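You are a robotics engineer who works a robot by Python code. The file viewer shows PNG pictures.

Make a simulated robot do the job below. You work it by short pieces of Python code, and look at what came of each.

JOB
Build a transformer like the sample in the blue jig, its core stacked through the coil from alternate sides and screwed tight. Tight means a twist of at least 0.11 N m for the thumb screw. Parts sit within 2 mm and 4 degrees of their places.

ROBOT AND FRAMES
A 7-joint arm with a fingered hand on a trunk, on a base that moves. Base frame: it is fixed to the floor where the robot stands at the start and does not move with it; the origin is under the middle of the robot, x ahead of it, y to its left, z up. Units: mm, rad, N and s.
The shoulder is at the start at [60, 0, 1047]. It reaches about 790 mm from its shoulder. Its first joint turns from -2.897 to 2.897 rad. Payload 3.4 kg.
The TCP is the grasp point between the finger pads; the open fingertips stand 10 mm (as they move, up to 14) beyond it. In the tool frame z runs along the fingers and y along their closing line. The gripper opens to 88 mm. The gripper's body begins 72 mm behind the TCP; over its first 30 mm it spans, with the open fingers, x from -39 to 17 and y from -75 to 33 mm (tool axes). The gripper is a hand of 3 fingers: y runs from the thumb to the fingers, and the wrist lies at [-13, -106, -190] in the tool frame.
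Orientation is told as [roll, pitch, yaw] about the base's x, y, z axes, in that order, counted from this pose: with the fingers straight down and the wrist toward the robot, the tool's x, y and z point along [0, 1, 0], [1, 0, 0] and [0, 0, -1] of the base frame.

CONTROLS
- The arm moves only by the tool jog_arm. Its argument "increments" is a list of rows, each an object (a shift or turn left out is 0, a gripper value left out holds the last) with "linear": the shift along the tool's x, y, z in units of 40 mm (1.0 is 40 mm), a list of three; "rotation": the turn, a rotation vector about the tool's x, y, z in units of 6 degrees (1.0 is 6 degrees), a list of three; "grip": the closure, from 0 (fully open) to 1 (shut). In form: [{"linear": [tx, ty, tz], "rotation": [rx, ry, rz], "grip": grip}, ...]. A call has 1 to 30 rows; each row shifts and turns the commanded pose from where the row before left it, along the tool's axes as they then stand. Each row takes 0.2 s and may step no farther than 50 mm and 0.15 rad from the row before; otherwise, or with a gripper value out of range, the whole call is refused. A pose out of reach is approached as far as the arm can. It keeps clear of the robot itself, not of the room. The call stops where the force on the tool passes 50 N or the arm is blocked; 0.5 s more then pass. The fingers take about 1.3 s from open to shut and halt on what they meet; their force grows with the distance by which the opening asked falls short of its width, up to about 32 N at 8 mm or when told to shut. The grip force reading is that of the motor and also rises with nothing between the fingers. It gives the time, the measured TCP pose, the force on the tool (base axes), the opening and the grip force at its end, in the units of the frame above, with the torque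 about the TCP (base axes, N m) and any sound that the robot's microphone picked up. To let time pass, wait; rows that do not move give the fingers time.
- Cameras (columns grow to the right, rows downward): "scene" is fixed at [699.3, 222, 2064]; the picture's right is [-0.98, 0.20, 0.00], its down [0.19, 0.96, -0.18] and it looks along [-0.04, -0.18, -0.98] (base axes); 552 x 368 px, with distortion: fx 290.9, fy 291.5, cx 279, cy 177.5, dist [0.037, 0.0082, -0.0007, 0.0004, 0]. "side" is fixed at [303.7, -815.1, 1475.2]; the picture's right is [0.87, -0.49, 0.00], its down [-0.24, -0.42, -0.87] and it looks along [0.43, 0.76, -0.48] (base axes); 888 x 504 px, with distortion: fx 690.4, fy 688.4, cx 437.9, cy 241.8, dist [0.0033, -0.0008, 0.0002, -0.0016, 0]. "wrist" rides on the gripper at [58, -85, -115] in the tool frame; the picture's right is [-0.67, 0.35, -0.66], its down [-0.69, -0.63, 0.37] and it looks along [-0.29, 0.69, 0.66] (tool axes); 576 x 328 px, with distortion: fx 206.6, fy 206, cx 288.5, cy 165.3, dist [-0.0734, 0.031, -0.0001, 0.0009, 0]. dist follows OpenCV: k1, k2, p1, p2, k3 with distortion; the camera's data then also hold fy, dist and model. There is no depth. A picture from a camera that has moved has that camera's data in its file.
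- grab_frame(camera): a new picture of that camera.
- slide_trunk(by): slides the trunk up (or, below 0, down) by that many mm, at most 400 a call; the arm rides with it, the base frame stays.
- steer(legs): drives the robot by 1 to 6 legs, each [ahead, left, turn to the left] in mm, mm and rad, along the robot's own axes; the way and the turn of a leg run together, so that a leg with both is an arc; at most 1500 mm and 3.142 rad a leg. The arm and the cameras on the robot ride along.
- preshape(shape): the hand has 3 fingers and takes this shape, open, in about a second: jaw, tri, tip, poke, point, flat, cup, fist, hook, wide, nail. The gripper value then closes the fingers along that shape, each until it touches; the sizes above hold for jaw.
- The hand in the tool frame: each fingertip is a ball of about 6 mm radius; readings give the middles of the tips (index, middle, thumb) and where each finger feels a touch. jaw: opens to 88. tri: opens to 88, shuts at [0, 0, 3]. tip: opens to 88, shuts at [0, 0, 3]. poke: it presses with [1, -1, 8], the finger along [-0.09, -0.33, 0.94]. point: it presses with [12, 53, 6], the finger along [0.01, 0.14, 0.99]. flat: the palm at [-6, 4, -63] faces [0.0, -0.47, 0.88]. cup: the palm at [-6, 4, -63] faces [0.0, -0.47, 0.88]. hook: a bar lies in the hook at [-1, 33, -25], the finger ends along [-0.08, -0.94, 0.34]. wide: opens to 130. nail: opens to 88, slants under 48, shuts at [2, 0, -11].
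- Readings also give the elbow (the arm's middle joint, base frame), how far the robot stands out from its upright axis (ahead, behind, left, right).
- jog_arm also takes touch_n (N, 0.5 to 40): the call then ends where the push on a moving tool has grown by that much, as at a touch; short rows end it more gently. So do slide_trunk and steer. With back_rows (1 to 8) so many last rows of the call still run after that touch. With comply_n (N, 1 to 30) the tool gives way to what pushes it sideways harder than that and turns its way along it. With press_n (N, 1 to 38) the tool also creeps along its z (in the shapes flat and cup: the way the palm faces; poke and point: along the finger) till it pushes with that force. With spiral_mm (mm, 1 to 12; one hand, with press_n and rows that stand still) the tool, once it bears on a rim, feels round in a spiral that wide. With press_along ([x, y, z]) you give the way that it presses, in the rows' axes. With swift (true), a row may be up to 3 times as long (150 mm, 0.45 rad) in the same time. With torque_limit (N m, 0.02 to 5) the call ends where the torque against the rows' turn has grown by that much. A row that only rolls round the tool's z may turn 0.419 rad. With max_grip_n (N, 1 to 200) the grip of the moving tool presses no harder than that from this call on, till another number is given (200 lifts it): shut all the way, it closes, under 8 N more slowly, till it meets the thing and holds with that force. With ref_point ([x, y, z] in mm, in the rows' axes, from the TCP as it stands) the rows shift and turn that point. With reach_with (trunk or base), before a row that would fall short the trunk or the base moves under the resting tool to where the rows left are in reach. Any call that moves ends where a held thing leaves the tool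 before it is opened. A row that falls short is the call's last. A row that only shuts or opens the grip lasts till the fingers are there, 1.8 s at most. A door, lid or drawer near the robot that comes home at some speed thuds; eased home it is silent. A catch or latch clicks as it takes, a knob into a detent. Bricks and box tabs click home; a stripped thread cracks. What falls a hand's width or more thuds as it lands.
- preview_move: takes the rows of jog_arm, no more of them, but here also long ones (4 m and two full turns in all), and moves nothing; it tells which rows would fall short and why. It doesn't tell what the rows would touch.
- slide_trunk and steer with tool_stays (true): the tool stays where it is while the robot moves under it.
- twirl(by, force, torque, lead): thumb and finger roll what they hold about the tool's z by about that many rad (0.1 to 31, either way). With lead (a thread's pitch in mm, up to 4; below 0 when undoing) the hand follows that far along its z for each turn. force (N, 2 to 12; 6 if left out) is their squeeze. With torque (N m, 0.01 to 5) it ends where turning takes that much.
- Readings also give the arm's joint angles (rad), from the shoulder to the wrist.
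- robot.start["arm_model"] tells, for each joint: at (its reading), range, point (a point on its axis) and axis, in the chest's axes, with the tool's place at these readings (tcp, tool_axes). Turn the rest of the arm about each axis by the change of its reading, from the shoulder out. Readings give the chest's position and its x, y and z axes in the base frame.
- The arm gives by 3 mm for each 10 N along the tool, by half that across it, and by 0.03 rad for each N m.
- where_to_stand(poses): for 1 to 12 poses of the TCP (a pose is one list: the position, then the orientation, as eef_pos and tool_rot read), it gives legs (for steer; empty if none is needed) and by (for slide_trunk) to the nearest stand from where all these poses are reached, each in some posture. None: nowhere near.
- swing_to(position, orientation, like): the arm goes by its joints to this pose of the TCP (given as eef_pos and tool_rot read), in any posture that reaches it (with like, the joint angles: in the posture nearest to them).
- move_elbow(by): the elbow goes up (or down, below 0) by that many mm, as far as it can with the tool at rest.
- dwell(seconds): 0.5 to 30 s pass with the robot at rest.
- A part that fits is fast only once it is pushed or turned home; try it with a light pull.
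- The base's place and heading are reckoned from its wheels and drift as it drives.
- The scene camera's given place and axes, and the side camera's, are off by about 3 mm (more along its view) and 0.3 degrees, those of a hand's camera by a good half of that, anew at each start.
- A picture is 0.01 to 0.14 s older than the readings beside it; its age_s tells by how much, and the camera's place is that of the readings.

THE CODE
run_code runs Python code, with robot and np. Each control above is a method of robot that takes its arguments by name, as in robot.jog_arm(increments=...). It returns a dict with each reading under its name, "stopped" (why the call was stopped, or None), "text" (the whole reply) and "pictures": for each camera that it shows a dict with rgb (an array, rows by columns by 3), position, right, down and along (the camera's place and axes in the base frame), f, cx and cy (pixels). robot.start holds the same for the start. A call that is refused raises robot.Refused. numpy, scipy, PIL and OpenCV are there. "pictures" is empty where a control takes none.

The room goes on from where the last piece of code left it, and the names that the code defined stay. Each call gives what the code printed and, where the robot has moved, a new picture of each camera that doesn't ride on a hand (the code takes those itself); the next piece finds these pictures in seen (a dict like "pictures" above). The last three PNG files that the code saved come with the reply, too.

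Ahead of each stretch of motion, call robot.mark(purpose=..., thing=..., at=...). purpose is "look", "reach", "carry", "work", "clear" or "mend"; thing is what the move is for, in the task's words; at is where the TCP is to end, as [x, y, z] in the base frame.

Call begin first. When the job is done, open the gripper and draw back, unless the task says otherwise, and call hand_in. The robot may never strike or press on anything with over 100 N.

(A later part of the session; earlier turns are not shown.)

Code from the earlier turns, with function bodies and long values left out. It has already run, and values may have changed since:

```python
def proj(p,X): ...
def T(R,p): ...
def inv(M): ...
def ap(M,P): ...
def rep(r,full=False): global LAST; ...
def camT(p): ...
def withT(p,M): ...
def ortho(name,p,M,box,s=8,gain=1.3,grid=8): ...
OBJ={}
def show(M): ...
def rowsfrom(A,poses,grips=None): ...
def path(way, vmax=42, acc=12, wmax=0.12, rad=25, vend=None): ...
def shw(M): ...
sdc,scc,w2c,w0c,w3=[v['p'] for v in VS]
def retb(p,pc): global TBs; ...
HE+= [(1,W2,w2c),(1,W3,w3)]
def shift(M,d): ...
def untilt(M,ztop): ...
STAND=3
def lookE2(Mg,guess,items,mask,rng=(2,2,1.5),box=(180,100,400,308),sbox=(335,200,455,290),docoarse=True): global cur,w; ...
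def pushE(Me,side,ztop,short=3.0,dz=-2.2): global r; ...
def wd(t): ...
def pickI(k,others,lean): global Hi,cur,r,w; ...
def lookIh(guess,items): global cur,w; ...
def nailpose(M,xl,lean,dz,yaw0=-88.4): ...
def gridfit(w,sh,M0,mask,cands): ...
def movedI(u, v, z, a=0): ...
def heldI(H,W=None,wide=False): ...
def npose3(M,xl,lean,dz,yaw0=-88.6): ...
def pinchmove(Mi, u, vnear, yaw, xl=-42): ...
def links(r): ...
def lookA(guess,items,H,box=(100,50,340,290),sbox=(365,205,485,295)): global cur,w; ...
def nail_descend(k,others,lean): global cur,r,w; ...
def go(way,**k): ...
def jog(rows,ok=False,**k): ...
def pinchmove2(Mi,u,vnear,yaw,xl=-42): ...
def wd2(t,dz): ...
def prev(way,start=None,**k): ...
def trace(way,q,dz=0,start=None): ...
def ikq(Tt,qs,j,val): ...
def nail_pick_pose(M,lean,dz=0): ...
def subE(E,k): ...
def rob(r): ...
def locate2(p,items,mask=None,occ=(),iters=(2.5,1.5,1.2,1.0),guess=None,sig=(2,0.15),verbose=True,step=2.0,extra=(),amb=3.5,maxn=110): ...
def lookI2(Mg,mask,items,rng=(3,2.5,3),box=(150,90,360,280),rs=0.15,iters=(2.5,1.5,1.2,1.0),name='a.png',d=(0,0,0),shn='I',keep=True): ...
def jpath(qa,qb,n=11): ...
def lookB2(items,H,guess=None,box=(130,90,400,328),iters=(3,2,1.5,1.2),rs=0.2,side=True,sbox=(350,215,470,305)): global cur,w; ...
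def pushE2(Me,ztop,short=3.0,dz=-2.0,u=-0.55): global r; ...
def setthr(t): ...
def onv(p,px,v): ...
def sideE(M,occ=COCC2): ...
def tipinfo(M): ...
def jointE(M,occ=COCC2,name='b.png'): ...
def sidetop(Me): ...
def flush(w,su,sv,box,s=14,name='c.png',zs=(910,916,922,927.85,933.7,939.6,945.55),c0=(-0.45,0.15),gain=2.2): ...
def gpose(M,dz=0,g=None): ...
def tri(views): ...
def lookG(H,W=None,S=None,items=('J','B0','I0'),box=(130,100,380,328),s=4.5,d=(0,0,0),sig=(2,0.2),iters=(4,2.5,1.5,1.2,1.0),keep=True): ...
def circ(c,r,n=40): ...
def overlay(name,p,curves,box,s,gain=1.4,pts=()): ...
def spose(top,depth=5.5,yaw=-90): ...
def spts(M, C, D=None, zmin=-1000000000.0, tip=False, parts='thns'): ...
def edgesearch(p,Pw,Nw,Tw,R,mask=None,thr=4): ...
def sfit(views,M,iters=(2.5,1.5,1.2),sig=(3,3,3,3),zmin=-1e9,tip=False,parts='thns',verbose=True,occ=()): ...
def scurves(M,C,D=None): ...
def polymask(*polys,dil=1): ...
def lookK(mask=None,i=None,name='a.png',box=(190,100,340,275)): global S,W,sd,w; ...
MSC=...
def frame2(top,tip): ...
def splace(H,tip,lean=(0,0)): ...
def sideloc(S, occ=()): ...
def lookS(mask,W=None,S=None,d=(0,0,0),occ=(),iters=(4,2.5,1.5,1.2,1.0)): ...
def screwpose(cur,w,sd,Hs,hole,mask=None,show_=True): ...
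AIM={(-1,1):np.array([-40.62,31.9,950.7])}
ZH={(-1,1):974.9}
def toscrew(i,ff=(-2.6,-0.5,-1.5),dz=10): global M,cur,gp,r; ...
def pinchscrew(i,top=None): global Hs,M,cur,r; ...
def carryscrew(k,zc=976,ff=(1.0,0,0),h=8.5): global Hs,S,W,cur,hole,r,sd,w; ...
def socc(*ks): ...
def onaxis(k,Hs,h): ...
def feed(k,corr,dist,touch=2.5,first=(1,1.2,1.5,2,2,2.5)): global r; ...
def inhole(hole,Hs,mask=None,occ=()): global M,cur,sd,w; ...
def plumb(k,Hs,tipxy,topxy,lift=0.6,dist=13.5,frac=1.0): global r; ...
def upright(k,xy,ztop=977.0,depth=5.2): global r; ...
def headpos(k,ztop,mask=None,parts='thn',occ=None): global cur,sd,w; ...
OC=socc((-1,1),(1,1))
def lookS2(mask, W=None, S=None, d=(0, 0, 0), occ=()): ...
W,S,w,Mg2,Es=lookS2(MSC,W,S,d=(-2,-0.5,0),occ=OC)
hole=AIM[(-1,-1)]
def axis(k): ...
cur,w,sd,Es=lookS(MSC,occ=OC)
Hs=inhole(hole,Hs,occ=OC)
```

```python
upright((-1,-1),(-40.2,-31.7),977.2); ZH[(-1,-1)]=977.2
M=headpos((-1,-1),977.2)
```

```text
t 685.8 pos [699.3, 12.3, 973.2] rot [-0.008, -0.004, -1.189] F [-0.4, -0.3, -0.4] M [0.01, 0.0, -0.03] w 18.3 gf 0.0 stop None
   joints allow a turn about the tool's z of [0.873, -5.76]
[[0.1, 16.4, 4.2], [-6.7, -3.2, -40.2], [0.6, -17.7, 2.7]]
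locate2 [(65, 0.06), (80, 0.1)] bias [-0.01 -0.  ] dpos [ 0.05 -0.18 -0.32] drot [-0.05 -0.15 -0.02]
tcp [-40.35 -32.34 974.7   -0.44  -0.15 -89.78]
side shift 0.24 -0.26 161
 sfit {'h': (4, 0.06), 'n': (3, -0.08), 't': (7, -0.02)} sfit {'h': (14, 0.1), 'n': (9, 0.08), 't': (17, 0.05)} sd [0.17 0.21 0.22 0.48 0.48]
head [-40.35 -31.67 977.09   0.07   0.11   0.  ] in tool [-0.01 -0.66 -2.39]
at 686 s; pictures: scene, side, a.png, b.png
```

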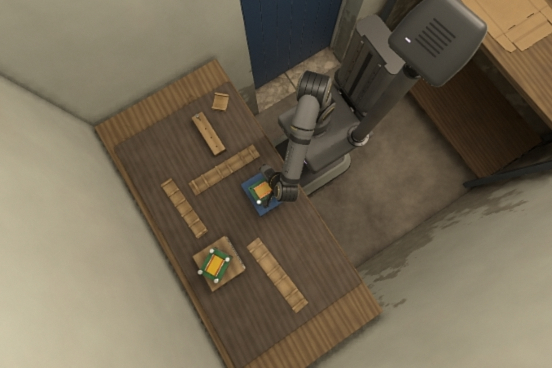

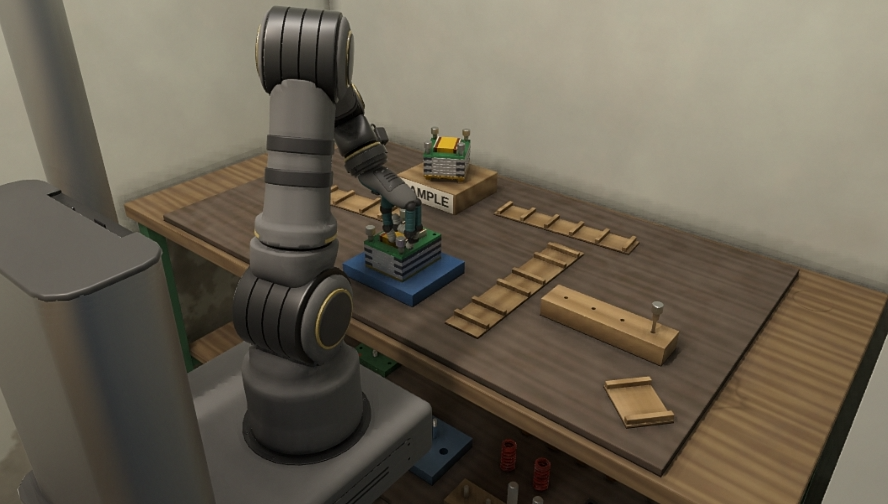

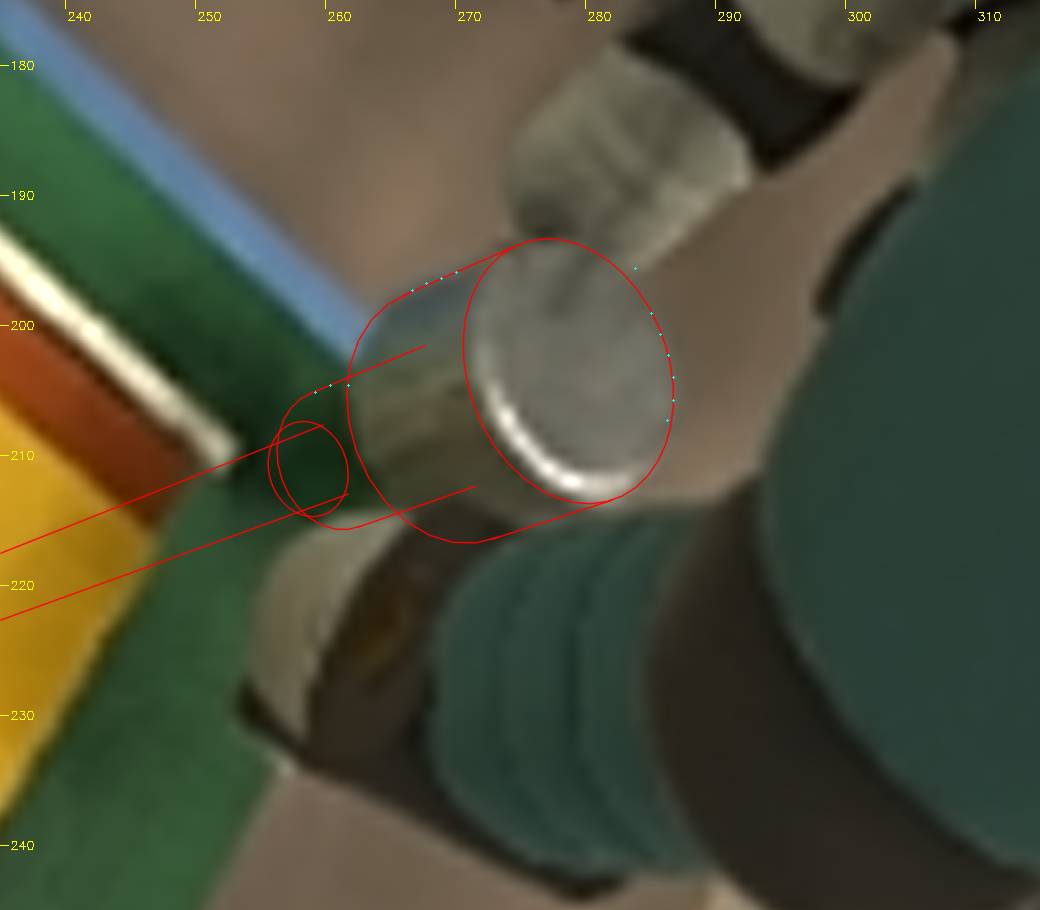

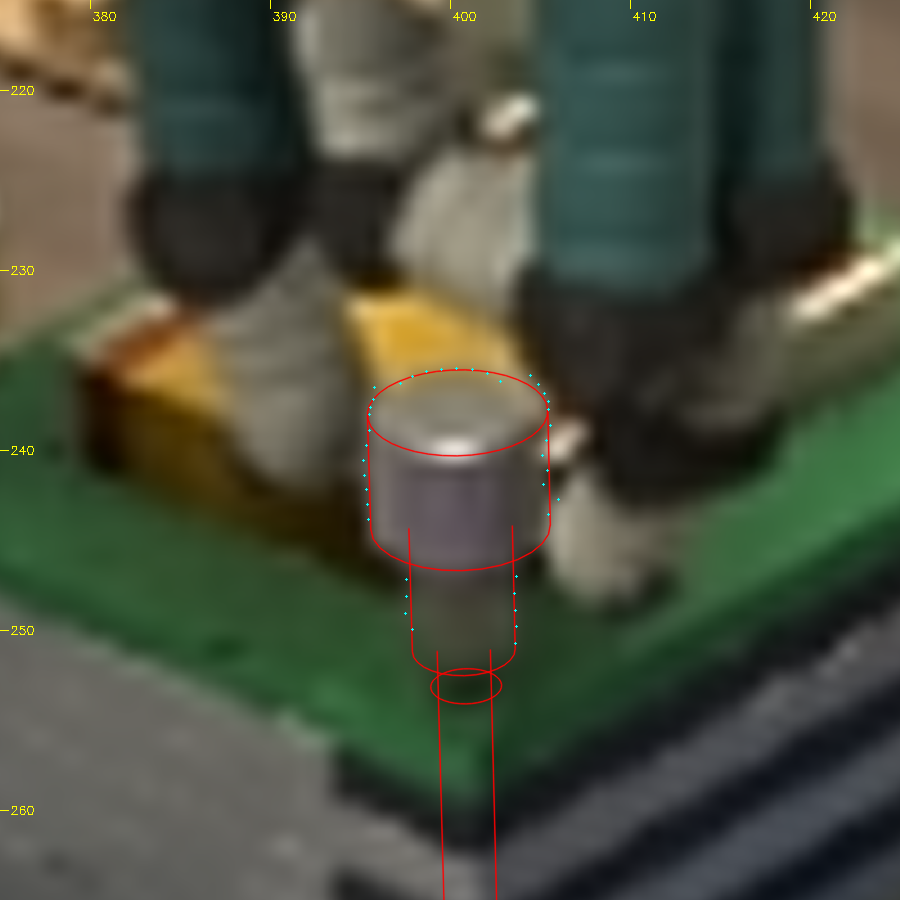

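```python
r=robot.twirl(by=12.5,force=6,torque=0.05,lead=1.0); rep(r); print(r['fingertips'])
M=headpos((-1,-1),975.1); ZH[(-1,-1)]=M[2,3]
```

```text
t 723.8 pos [698.5, 13.0, 970.7] rot [-0.01, -0.004, -1.189] F [0.0, -0.8, 0.5] M [-0.02, 0.03, 0.03] w 16.6 gf 0.1 stop None
   mean force [0.17, -0.27, 0.04]
   fingers rolled 12.514
   strokes 18
[[6.1, 14.0, 3.5], [-7.0, -2.6, -41.2], [-5.3, -14.8, 3.1]]
locate2 [(64, 0.05), (78, 0.09)] bias [-0.01 -0.  ] dpos [-0.18 -0.47  1.21] drot [-0.03 -0.16 -0.1 ]
tcp [-40.61 -32.46 972.58  -0.5   -0.13 -89.78]
side shift 0.26 -0.31 150
 sfit {'h': (4, 0.21), 'n': (3, 0.56), 't': (10, 0.17)} sfit {'h': (13, 0.03), 'n': (8, 0.11), 't': (16, -0.06)} sd [0.16 0.21 0.22 0.49 0.48]
head [-40.28 -31.48 974.65  -0.05  -0.08   0.  ] in tool [ 0.32 -0.97 -2.08]
at 724 s; pictures: scene, side, a.png, b.png
```

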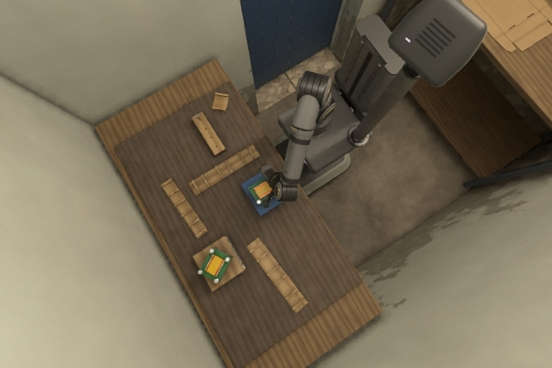

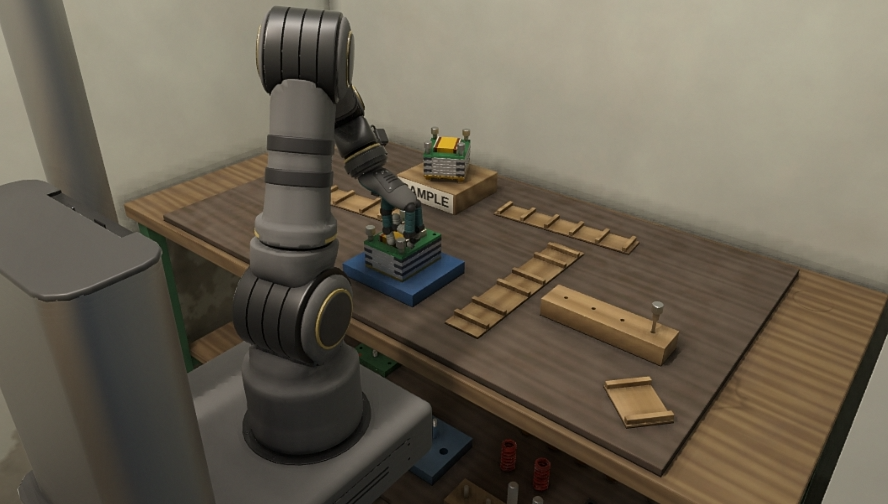

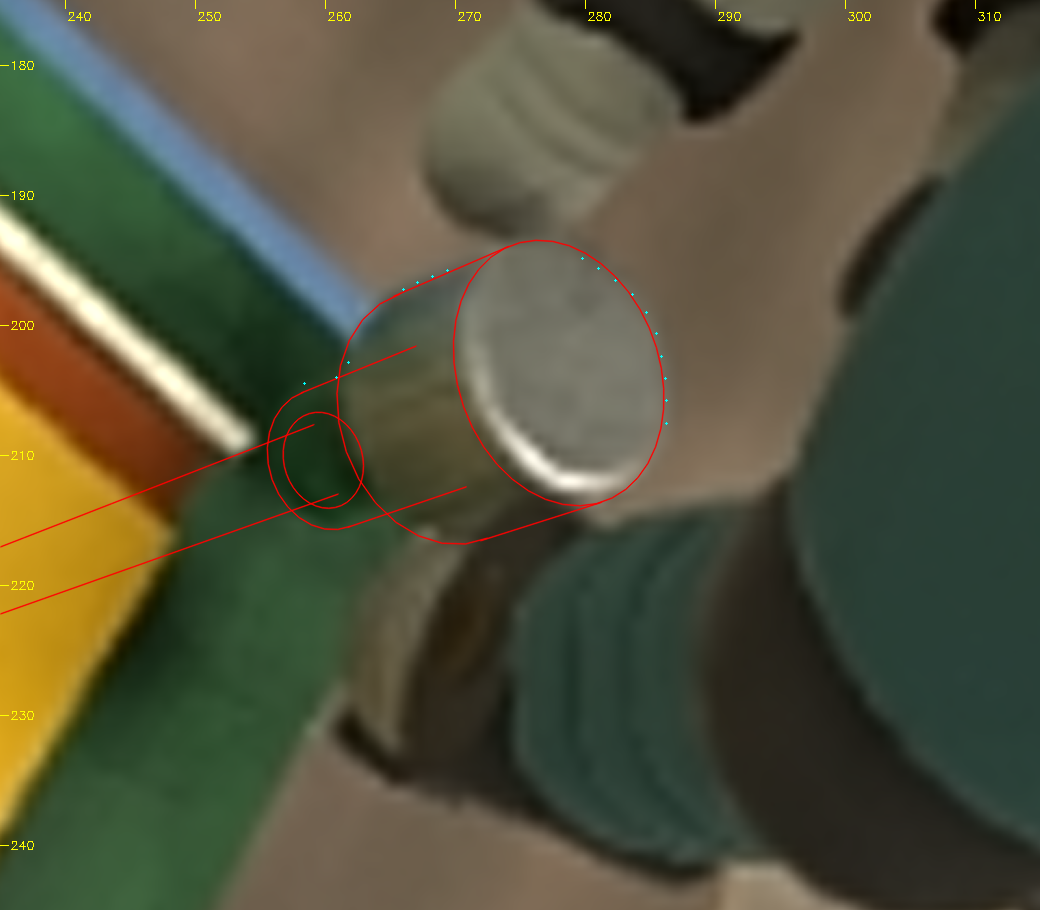

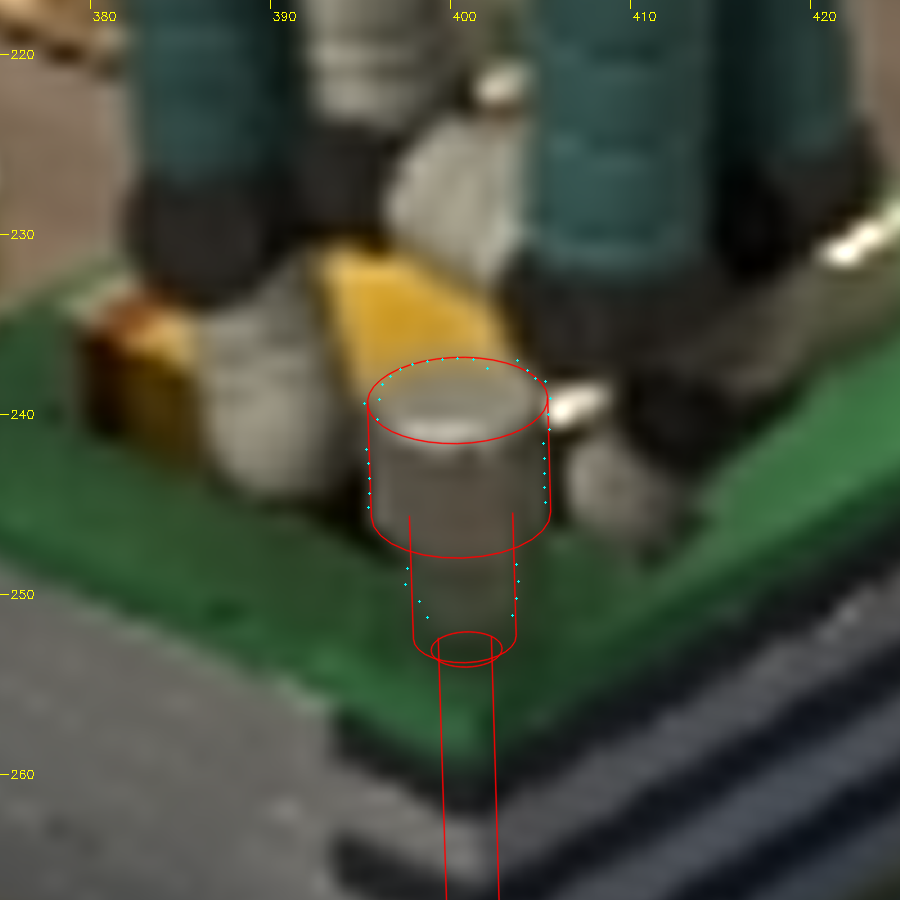

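```python
toscrew(3,ff=(-0.6,0,0))
```

```text
t 727.8 pos [930.3, -288.1, 966.4] rot [0.001, 0.001, -1.2] F [-0.6, -0.8, 0.5] M [0.02, -0.01, -0.03] w 22.7 gf 0.1 stop None
   joints allow a turn about the tool's z of [1.396, -0.873]
[0.344, 0.38, -0.026, 1.726, -0.759, 0.932, 1.644] [[1.0, 18.3, 2.8], [-6.6, -3.2, -39.5], [0.7, -19.1, 3.5]]
locate n 111 mad 0.041 bias [0.01 0.  ] dpos [ 0.67  0.9  -0.61] drot [0.01 0.04 0.01]
tcp [  64.39 -397.31  967.85    0.07    0.22  -90.4 ]
 sfit {'h': (7, 0.01), 'n': (7, -0.06), 's': (20, 0.13), 't': (10, -0.17)} sfit {'h': (13, -0.09), 'n': (10, -0.04), 's': (19, -0.08), 't': (19, -0.05)} sd [0.17 0.2  0.21 0.44 0.36]
[  64.92 -397.27  958.75   -0.21    0.24   -0.  ] in tool [ 0.52 -0.01  9.1 ]
at 728 s; pictures: scene, side, a.png, b.png
```

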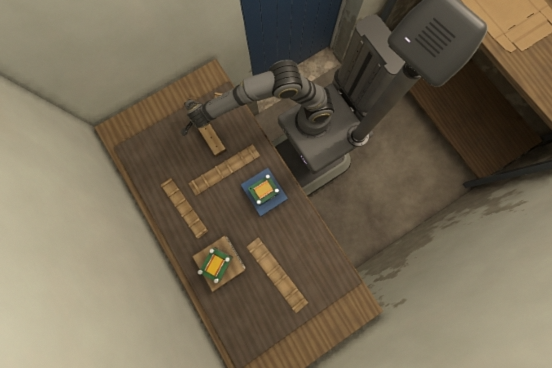

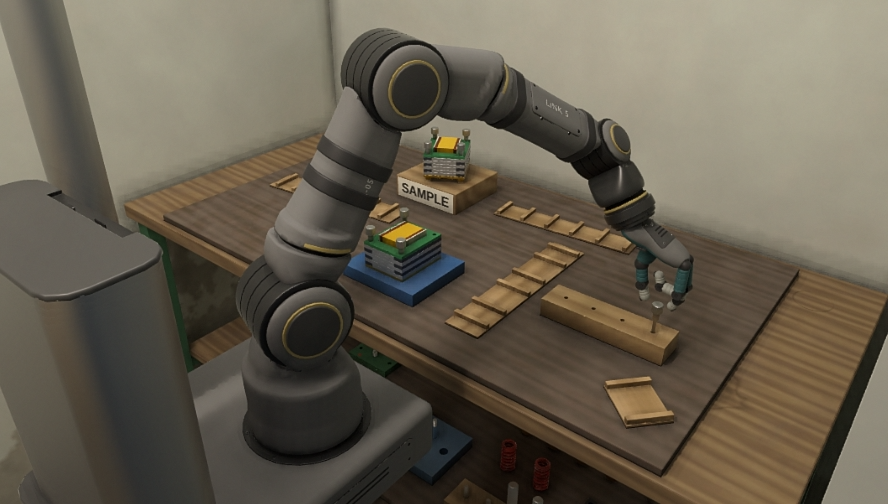

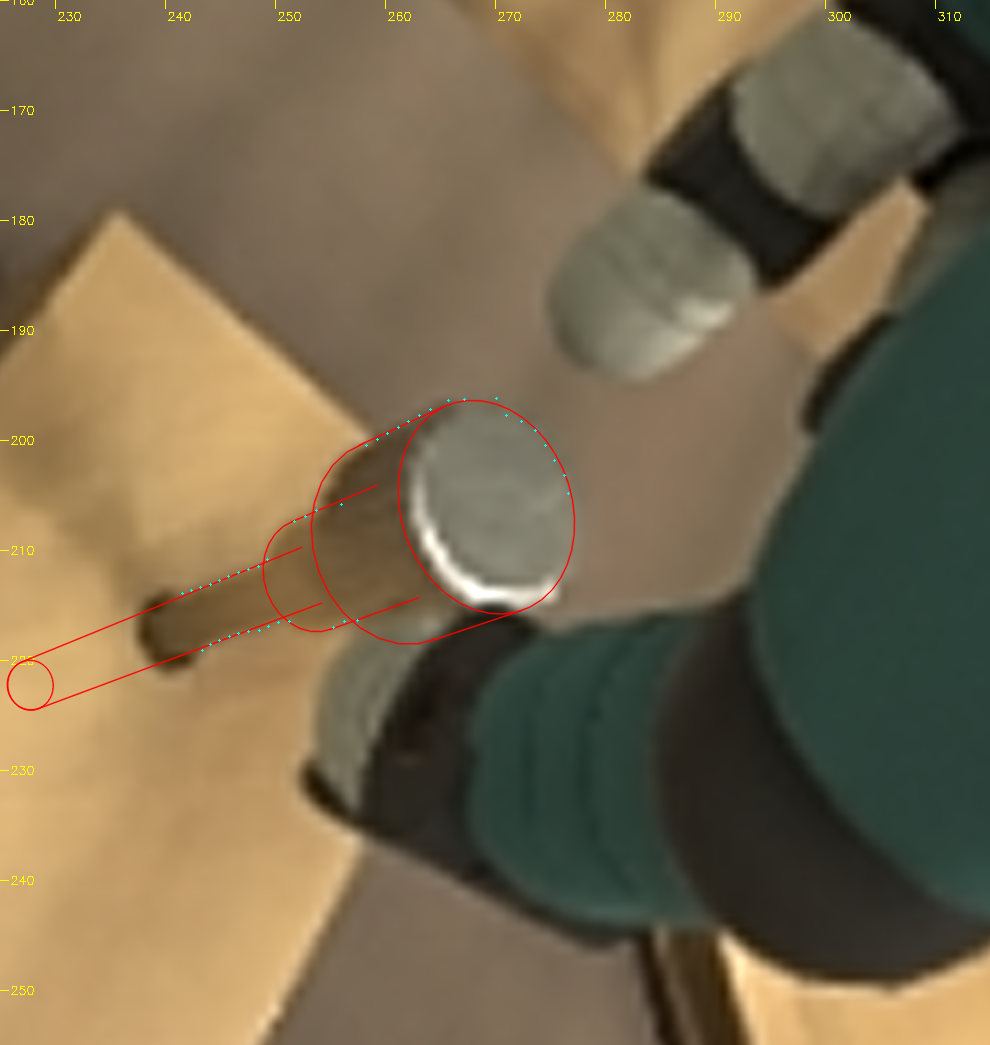

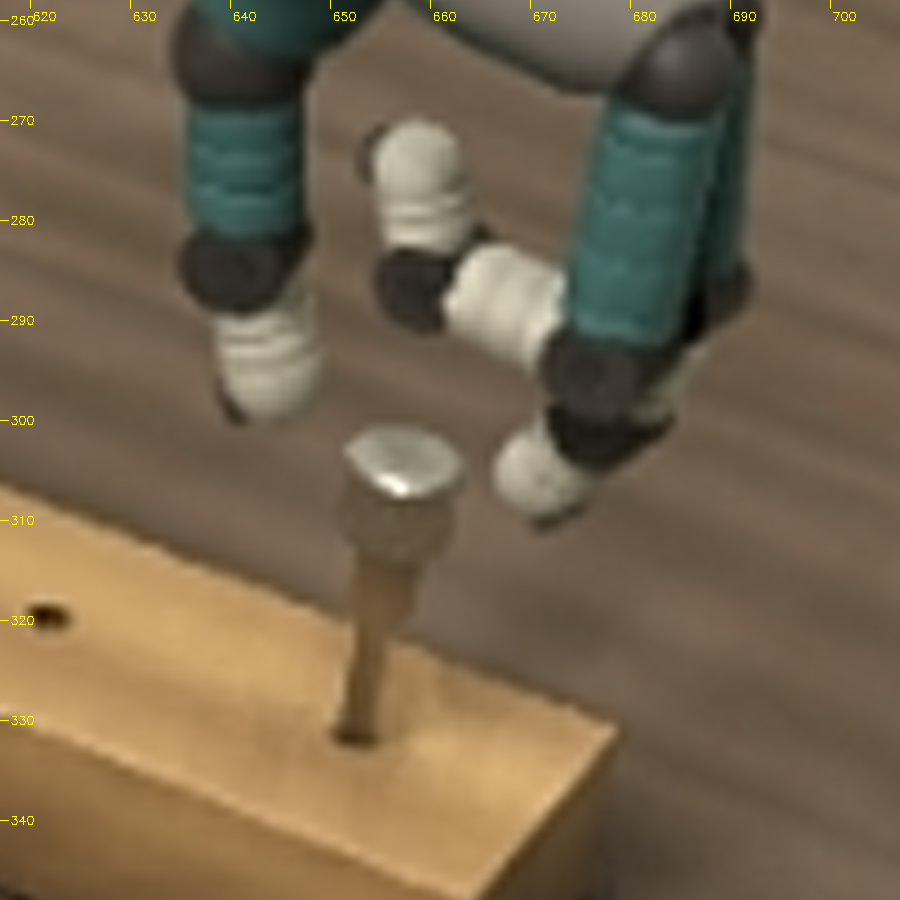

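```python
if pinchscrew(3,[64.8,-397.35,958.8]):
    t=r['touch']
    if t[0] is not None and t[2] is not None and abs(t[0][0]-t[2][0])<2 and r['finger_force']>3: carryscrew((1,-1),zc=970,ff=(1.0,0,0))
```

```text
t 729.5 pos [929.2, -289.1, 952.9] rot [-0.001, -0.005, -1.192] F [-0.2, -0.1, -0.9] M [-0.01, 0.03, 0.02] w 22.7 gf 0.1 stop None
   joints allow a turn about the tool's z of [1.571, -0.873]
locate n 105 mad 0.037 bias [0.01 0.  ] dpos [ 1.2  -0.18 -0.08] drot [ 0.02 -0.    0.01]
tcp [  64.42 -397.17  956.18   -0.13   -0.32  -89.92]
 sfit {'h': (3, -0.03), 'n': (5, 0.0), 's': (18, 0.01), 't': (4, 0.02)} sfit {'h': (8, 0.16), 'n': (10, -0.03), 's': (19, -0.06), 't': (19, -0.04)} sd [0.19 0.2  0.19 0.43 0.37]
[  64.59 -397.53  958.93    0.01    0.03   -0.  ] in tool [ 0.16  0.38 -2.75]
t 731.3 pos [929.2, -289.1, 952.9] rot [-0.001, -0.005, -1.192] F [0.1, -0.5, 0.2] M [-0.07, 0.01, 0.0] w 7.8 gf 3.6 stop None
   mean force [0.03, 0.16, 0.16]
   touch [[-0.1, 8.0, 4.0], None, [-0.8, -6.5, 2.6]]
   joints allow a turn about the tool's z of [1.571, -0.873]
[[-0.3, 11.7, 3.6], [-6.8, -3.5, -46.7], [0.4, -11.4, 3.3]]
[[65.0, -397.0, 891.0], [65.0, -397.0, 898.0], [65.0, -397.0, 909.0], [64.0, -396.0, 925.0], [64.0, -386.0, 941.0], [63.0, -369.0, 958.0], [61.0, -343.0, 963.0], [59.0, -310.0, 964.0], [57.0, -278.0, 965.0], [54.0, -246.0, 966.0], [52.0, -214.0, 967.0], [50.0, -181.0, 969.0], [48.0, -149.0, 970.0], [46.0, -120.0, 971.0], [44.0, -94.0, 972.0], [43.0, -73.0, 972.0], [42.0, -55.0, 971.0], [41.0, -41.0, 970.0], [40.0, -34.0, 967.0], [40.0, -32.0, 962.0], [40.0, -32.0, 959.0]]
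t 736.1 pos [773.4, 42.3, 1025.4] rot [-0.001, -0.005, -1.192] F [0.1, 0.6, 0.1] M [-0.01, 0.0, 0.0] w 8.7 gf 3.9 stop None
   touch [[0.6, 6.4, 2.4], None, [-0.4, -6.4, 2.4]]
   joints allow a turn about the tool's z of [1.047, -1.745]
[-0.225, 0.356, 0.394, 1.587, -0.651, 1.646, 2.283] [[0.6, 11.7, 3.9], [-6.8, -3.5, -46.7], [0.4, -11.6, 3.8]]
[  39.19  -33.19 1027.85   -0.09   -0.29  -89.81]
at 736 s; pictures: scene, side, a.png, b.png
```

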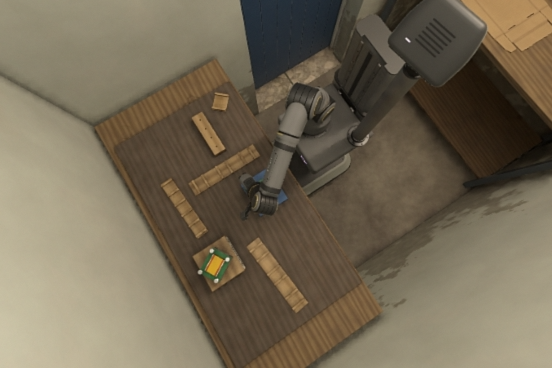

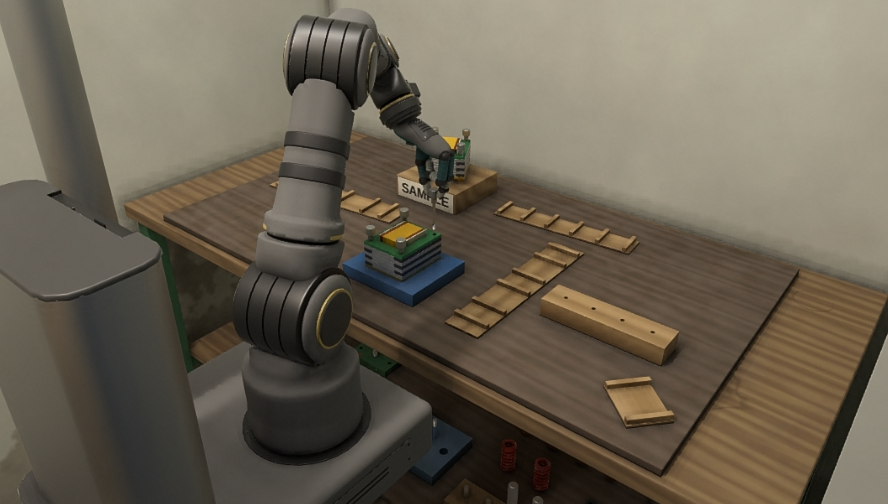

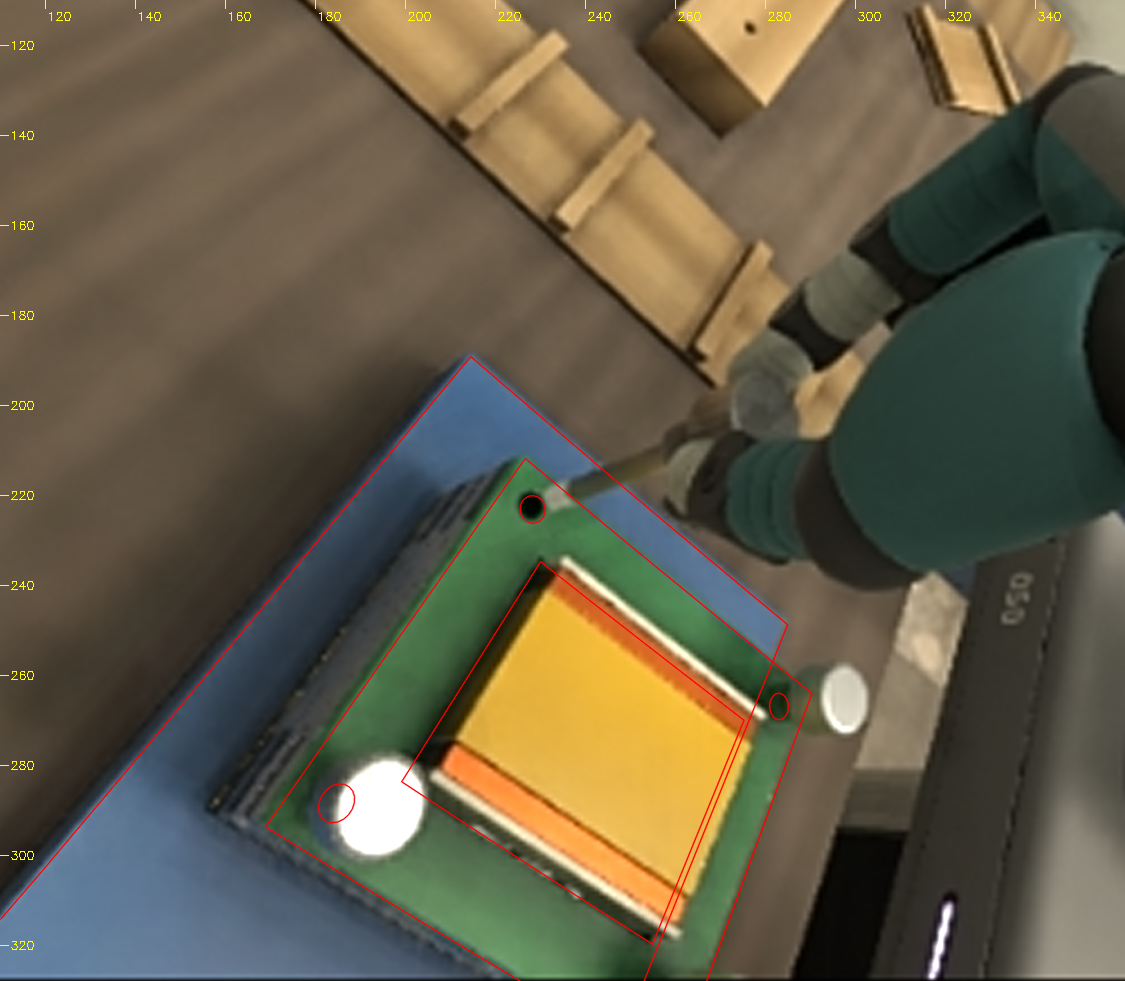

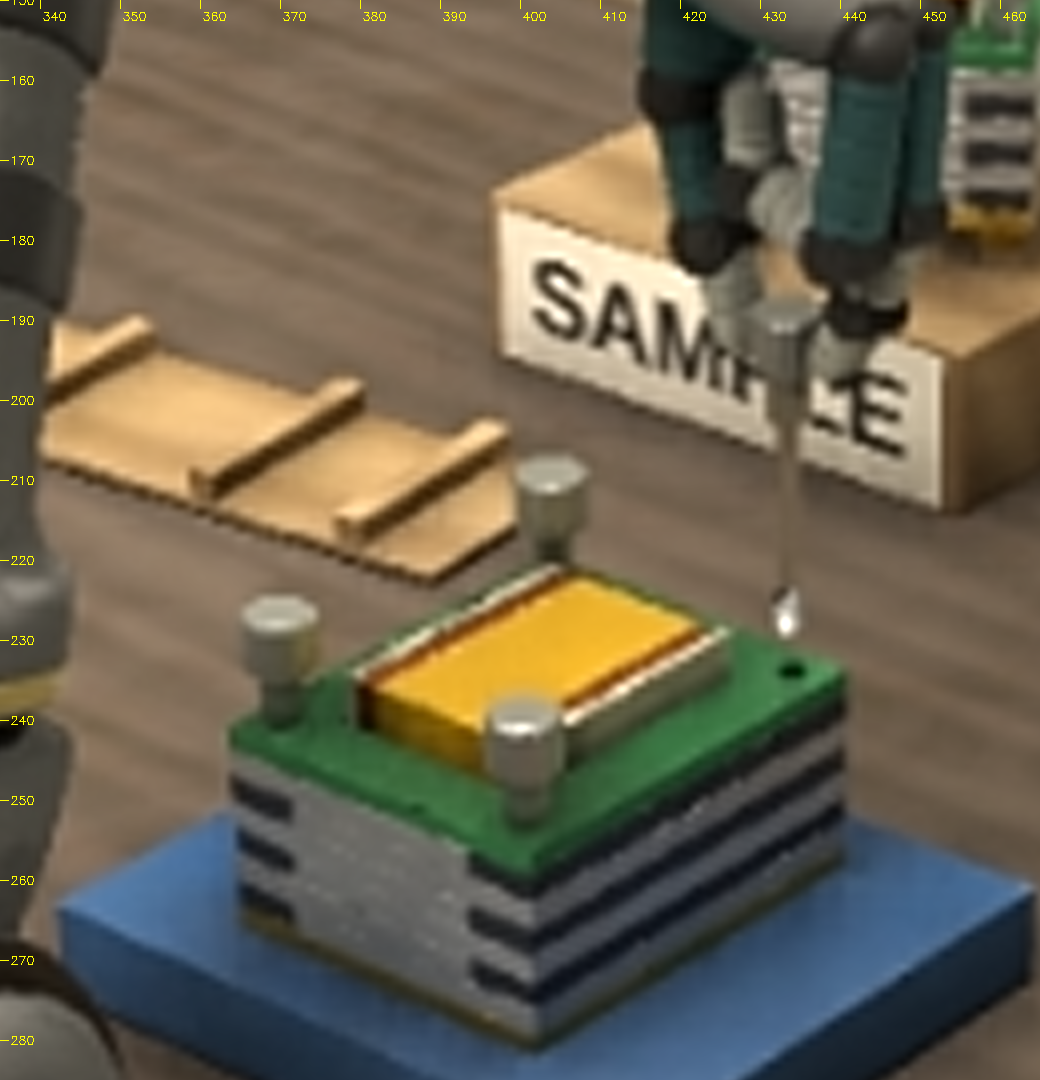

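```python
OC=socc((-1,1),(1,1),(-1,-1))
W,S,w,Mg2,Es=lookS2(MSC,W,S,d=(-0.5,0,0),occ=OC)
cur=retb(W,w); HE.append((STAND,W,w)); print(shw(cur)); OBJ['G']=('G',Mg2); sd=sideloc(S,OC+[(cur,(-12,12,-12,12,0,75))])
print([ap(Mg2,[40*a,32*b,0]) for a,b in ((-1,-1),(1,-1))])
Hs=screwpose(cur,w,sd,Hs,hole); print(show(Hs))
Mu=T(np.array([[0,0,1],[1,0,0],[0,1,0.]]),[47.55,0,0]); ortho('c.png',w,Mu,(-50,900,48,955),s=13,gain=2.6,grid=4)
```

```text
locate2 [(134, 0.06), (114, 0.13)] bias [ 0. -0.] dpos [0.09 0.01 0.32] drot [ 0.15  0.05 -0.03]
locate2 [(134, 0.05)] bias [0. 0.] dpos [ 0.02  0.03 -0.06] drot [ 0.    0.01 -0.  ]
fit n 150 mad 0.107 bias [-0.08  0.01] sd [   0.05    0.05 1000.    570.    570.      0.11]
G [ -0.68  -0.1  950.7    0.     0.    -0.  ]
[  38.63  -32.8  1027.93   -0.15   -0.13  -89.84]
side shift -0.0 0.25 160
[array([-40.68, -32.1 , 950.7 ]), array([ 39.32, -32.1 , 950.7 ])]
 sfit {'e': (5, -0.1), 'n': (3, -0.08), 's': (56, -0.03), 't': (8, -0.09)} sfit {'e': (3, -0.71), 'n': (10, 0.14), 's': (34, -0.12), 't': (18, -0.28)} sd [0.16 0.19 0.19 0.22 0.17]
top [  39.    -32.13 1031.88] tip [ 39.2  -31.9  960.38] hole [ 39.25 -32.3  950.7 ] off [-0.05  0.4   9.68] top in tool [ 0.36 -0.66 -3.95]
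[   0.36   -0.66   -3.95 -179.68    0.31    0.  ]
at 736 s; pictures: a.png, b.png, c.png
```

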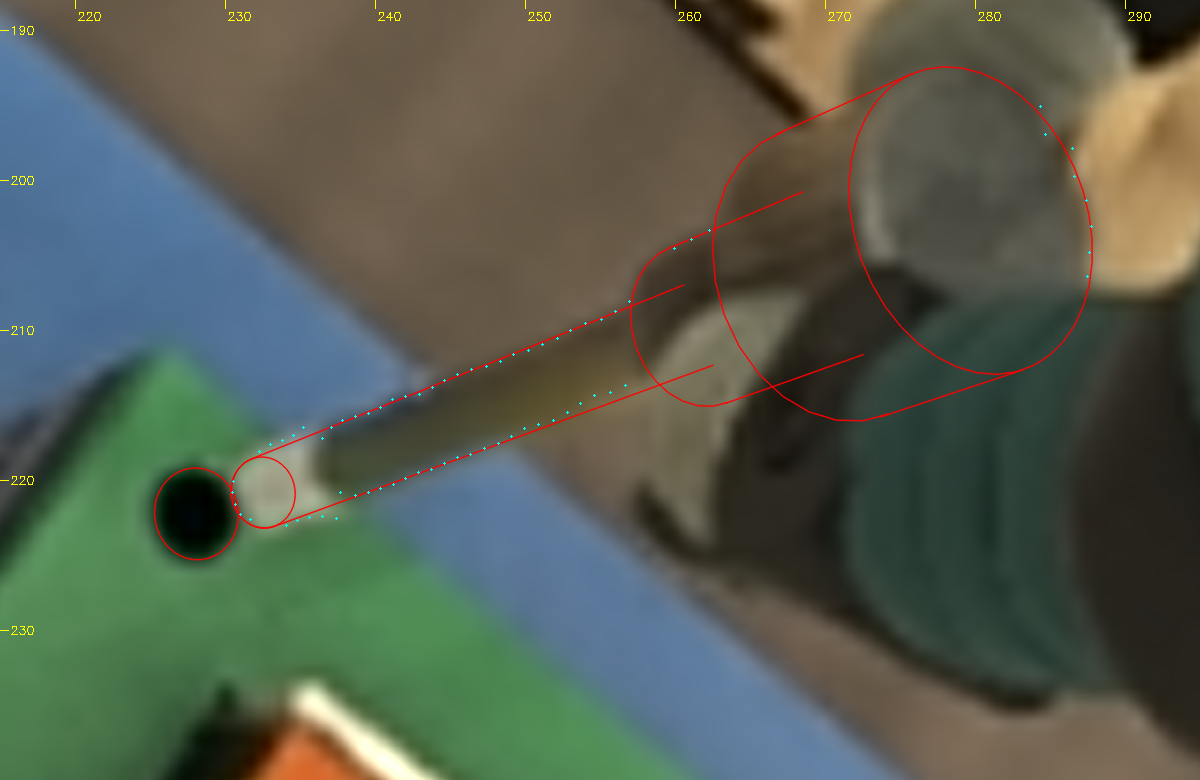

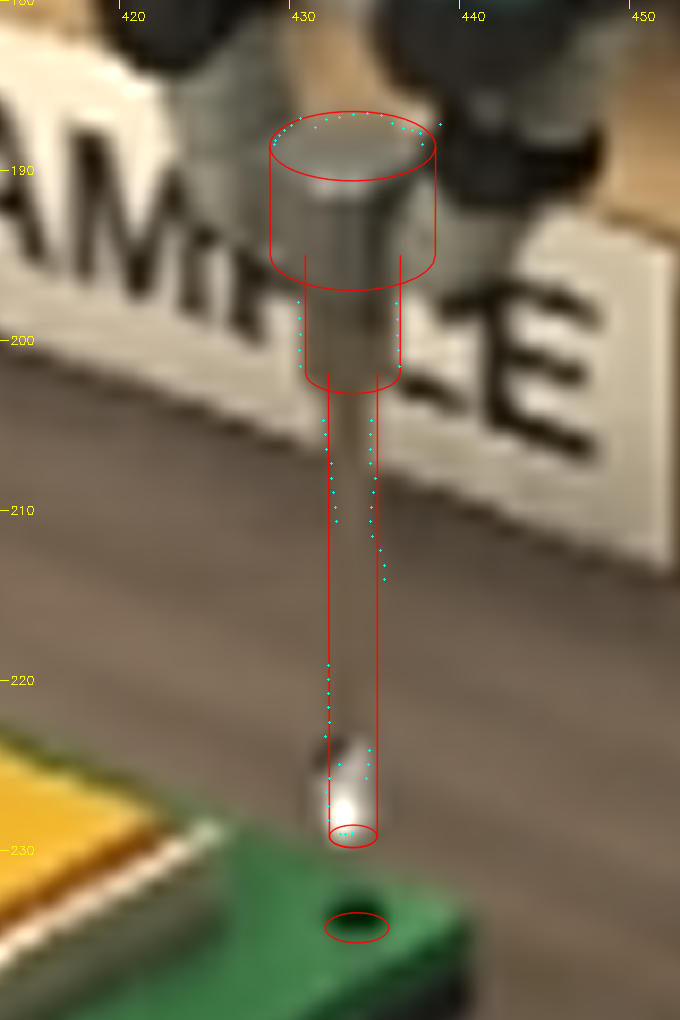

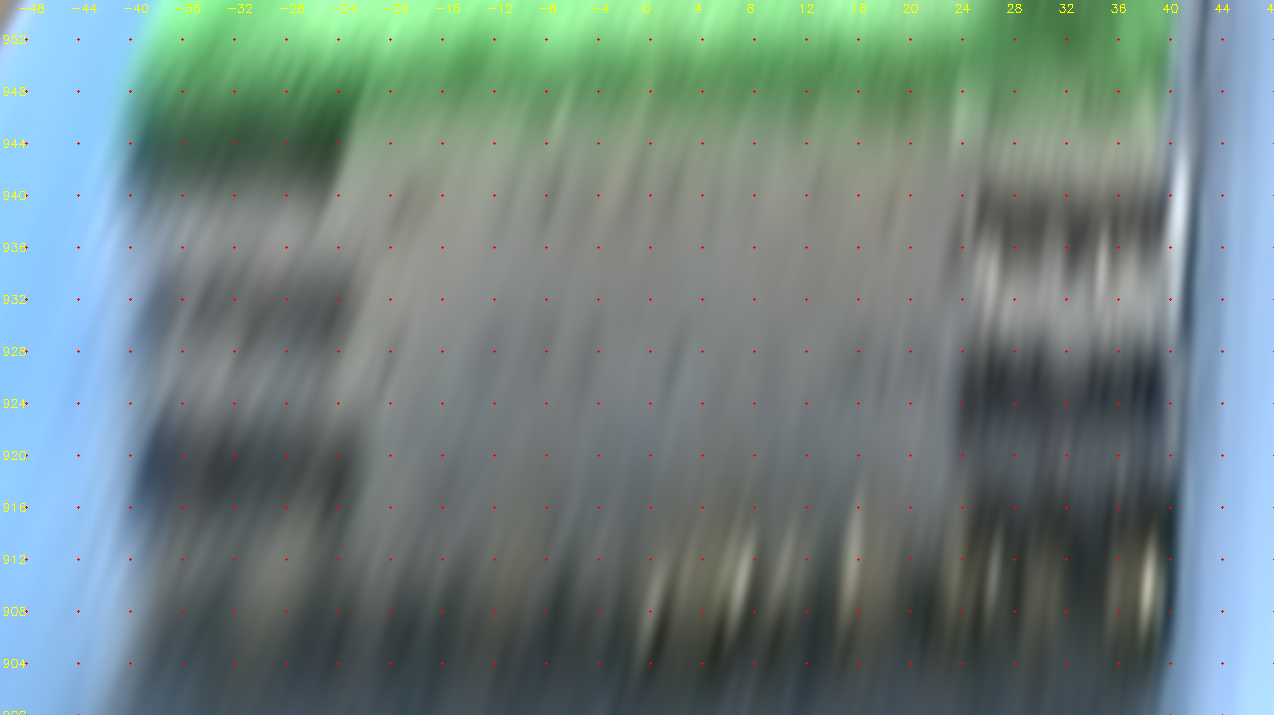

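```python
def holeshift(S,h):
    sd=withT(S,camT(sdc)); a=proj(sd,h)[0]; x0,y0=np.round(a).astype(int)
    ys,xs=np.mgrid[y0-2:y0+3,x0-3:x0+4]; g_=S['f32'][y0-2:y0+3,x0-3:x0+4,1]; wt=np.clip(np.percentile(g_,60)*0.85-g_,0,None)
    c=np.array([(xs*wt).sum(),(ys*wt).sum()])/wt.sum(); print('hole px',c,'shift',c-a); return c-a
hg=ap(OBJ['G'][1],[40,-32,0]); sh_=holeshift(S,hg)
def sideloc(S,occ=()):
    q=withT(S,camT(sdc)); q=dict(q); q['cx']=q['cx']+sh_[0]; q['cy']=q['cy']+sh_[1]; return q
sd=sideloc(S); AIM[(1,-1)]=np.array([39.25,-32.15,950.7]); hole=AIM[(1,-1)]
Hs=frame2([0.2,-0.4,-3.3],[0.4,-0.8,68.2]); Hs=screwpose(cur,w,sd,Hs,hole); print(show(Hs))
```

```text
hole px [433.99 233.76] shift [ 0.08 -0.48]
 sfit {'e': (5, -0.1), 'n': (4, -0.15), 's': (56, -0.03), 't': (8, -0.07)} sfit {'e': (5, 0.06), 'n': (9, -0.21), 's': (34, -0.22), 't': (13, -0.05)} sd [0.17 0.24 0.22 0.24 0.17]
top [  39.24  -32.04 1032.11] tip [ 39.2  -31.76 960.61] hole [ 39.25 -32.15 950.7 ] off [-0.05  0.39  9.91] top in tool [ 0.61 -0.75 -4.18]
[   0.61   -0.75   -4.18 -179.64    0.12    0.  ]
at 736 s; pictures: a.png, b.png
```

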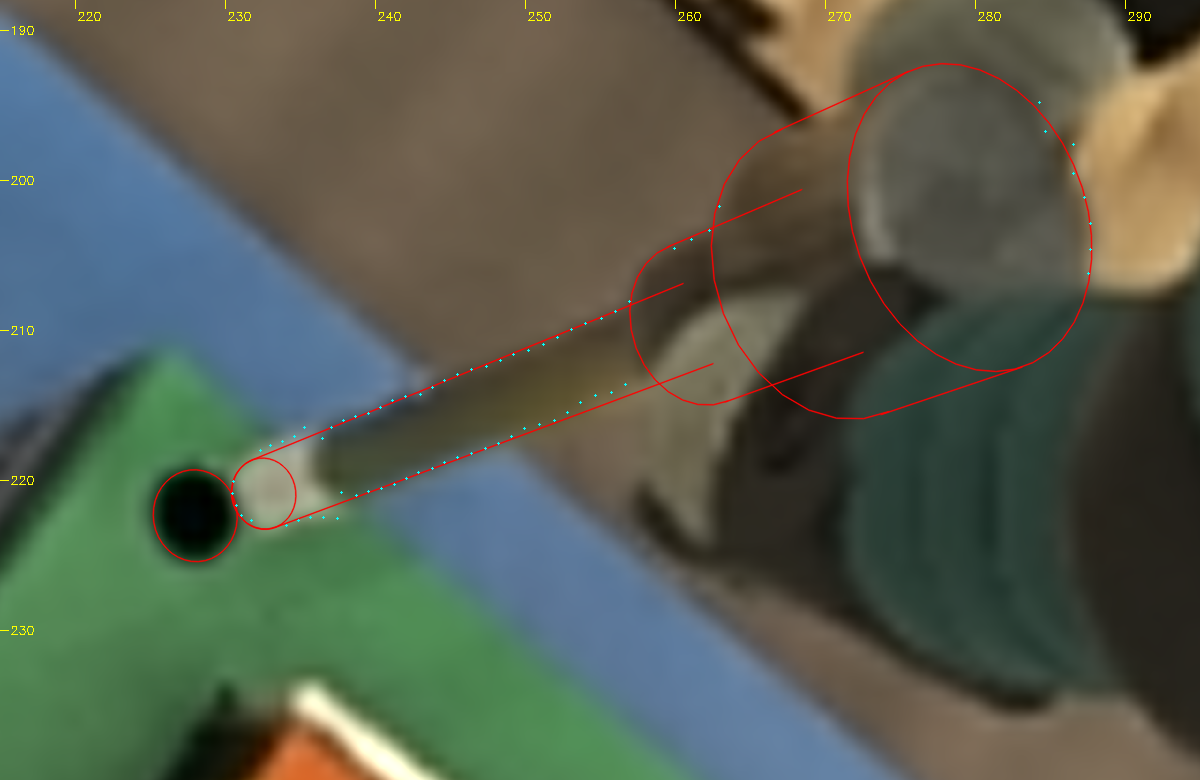

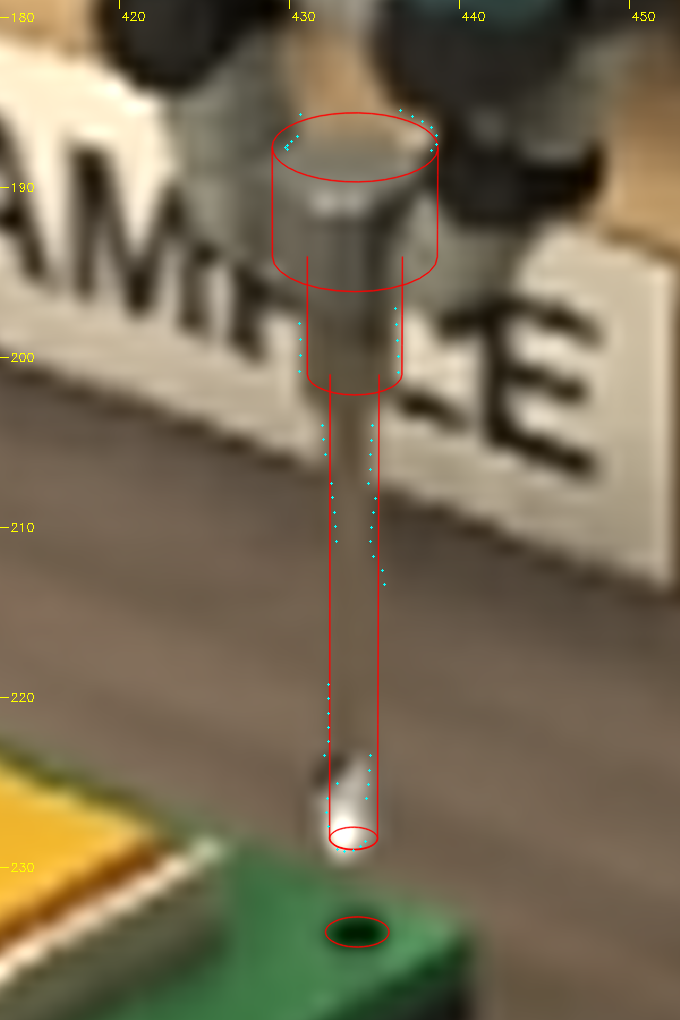

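```python
t1=shift(cur,[0.1,-0.4,-7.5])
r=jog(rowsfrom(cur,path([cur,t1],acc=2))+[{}],ok=True)
cur,w,sd,Es=lookS(MSC,occ=OC); Hs=screwpose(cur,w,sd,Hs,hole)
```

```text
t 737.2 pos [771.8, 40.4, 1019.2] rot [-0.001, -0.005, -1.192] F [-0.4, -0.3, -0.3] M [0.0, -0.01, -0.01] w 8.7 gf 3.6 stop None
   touch [[0.0, 7.1, 2.8], None, [0.0, -6.8, 2.8]]
   joints allow a turn about the tool's z of [1.047, -1.571]
locate2 [(126, 0.05), (103, 0.11)] bias [ 0. -0.] dpos [-0.66 -0.53  0.32] drot [ 0.07  0.01 -0.02]
tcp [  38.39  -33.87 1019.97   -0.25   -0.2   -89.87]
 sfit {'e': (5, -0.12), 'n': (4, -0.15), 's': (56, -0.01), 't': (8, -0.08)} sfit {'e': (5, -0.01), 'n': (9, -0.2), 's': (49, 0.12), 't': (10, 0.11)} sd [0.16 0.23 0.18 0.24 0.17]
top [  39.37  -32.39 1024.71] tip [ 38.92 -32.79 953.21] hole [ 39.25 -32.15 950.7 ] off [-0.33 -0.64  2.51] top in tool [ 0.96 -1.46 -4.74]
at 737 s; pictures: scene, side, a.png, b.png
```

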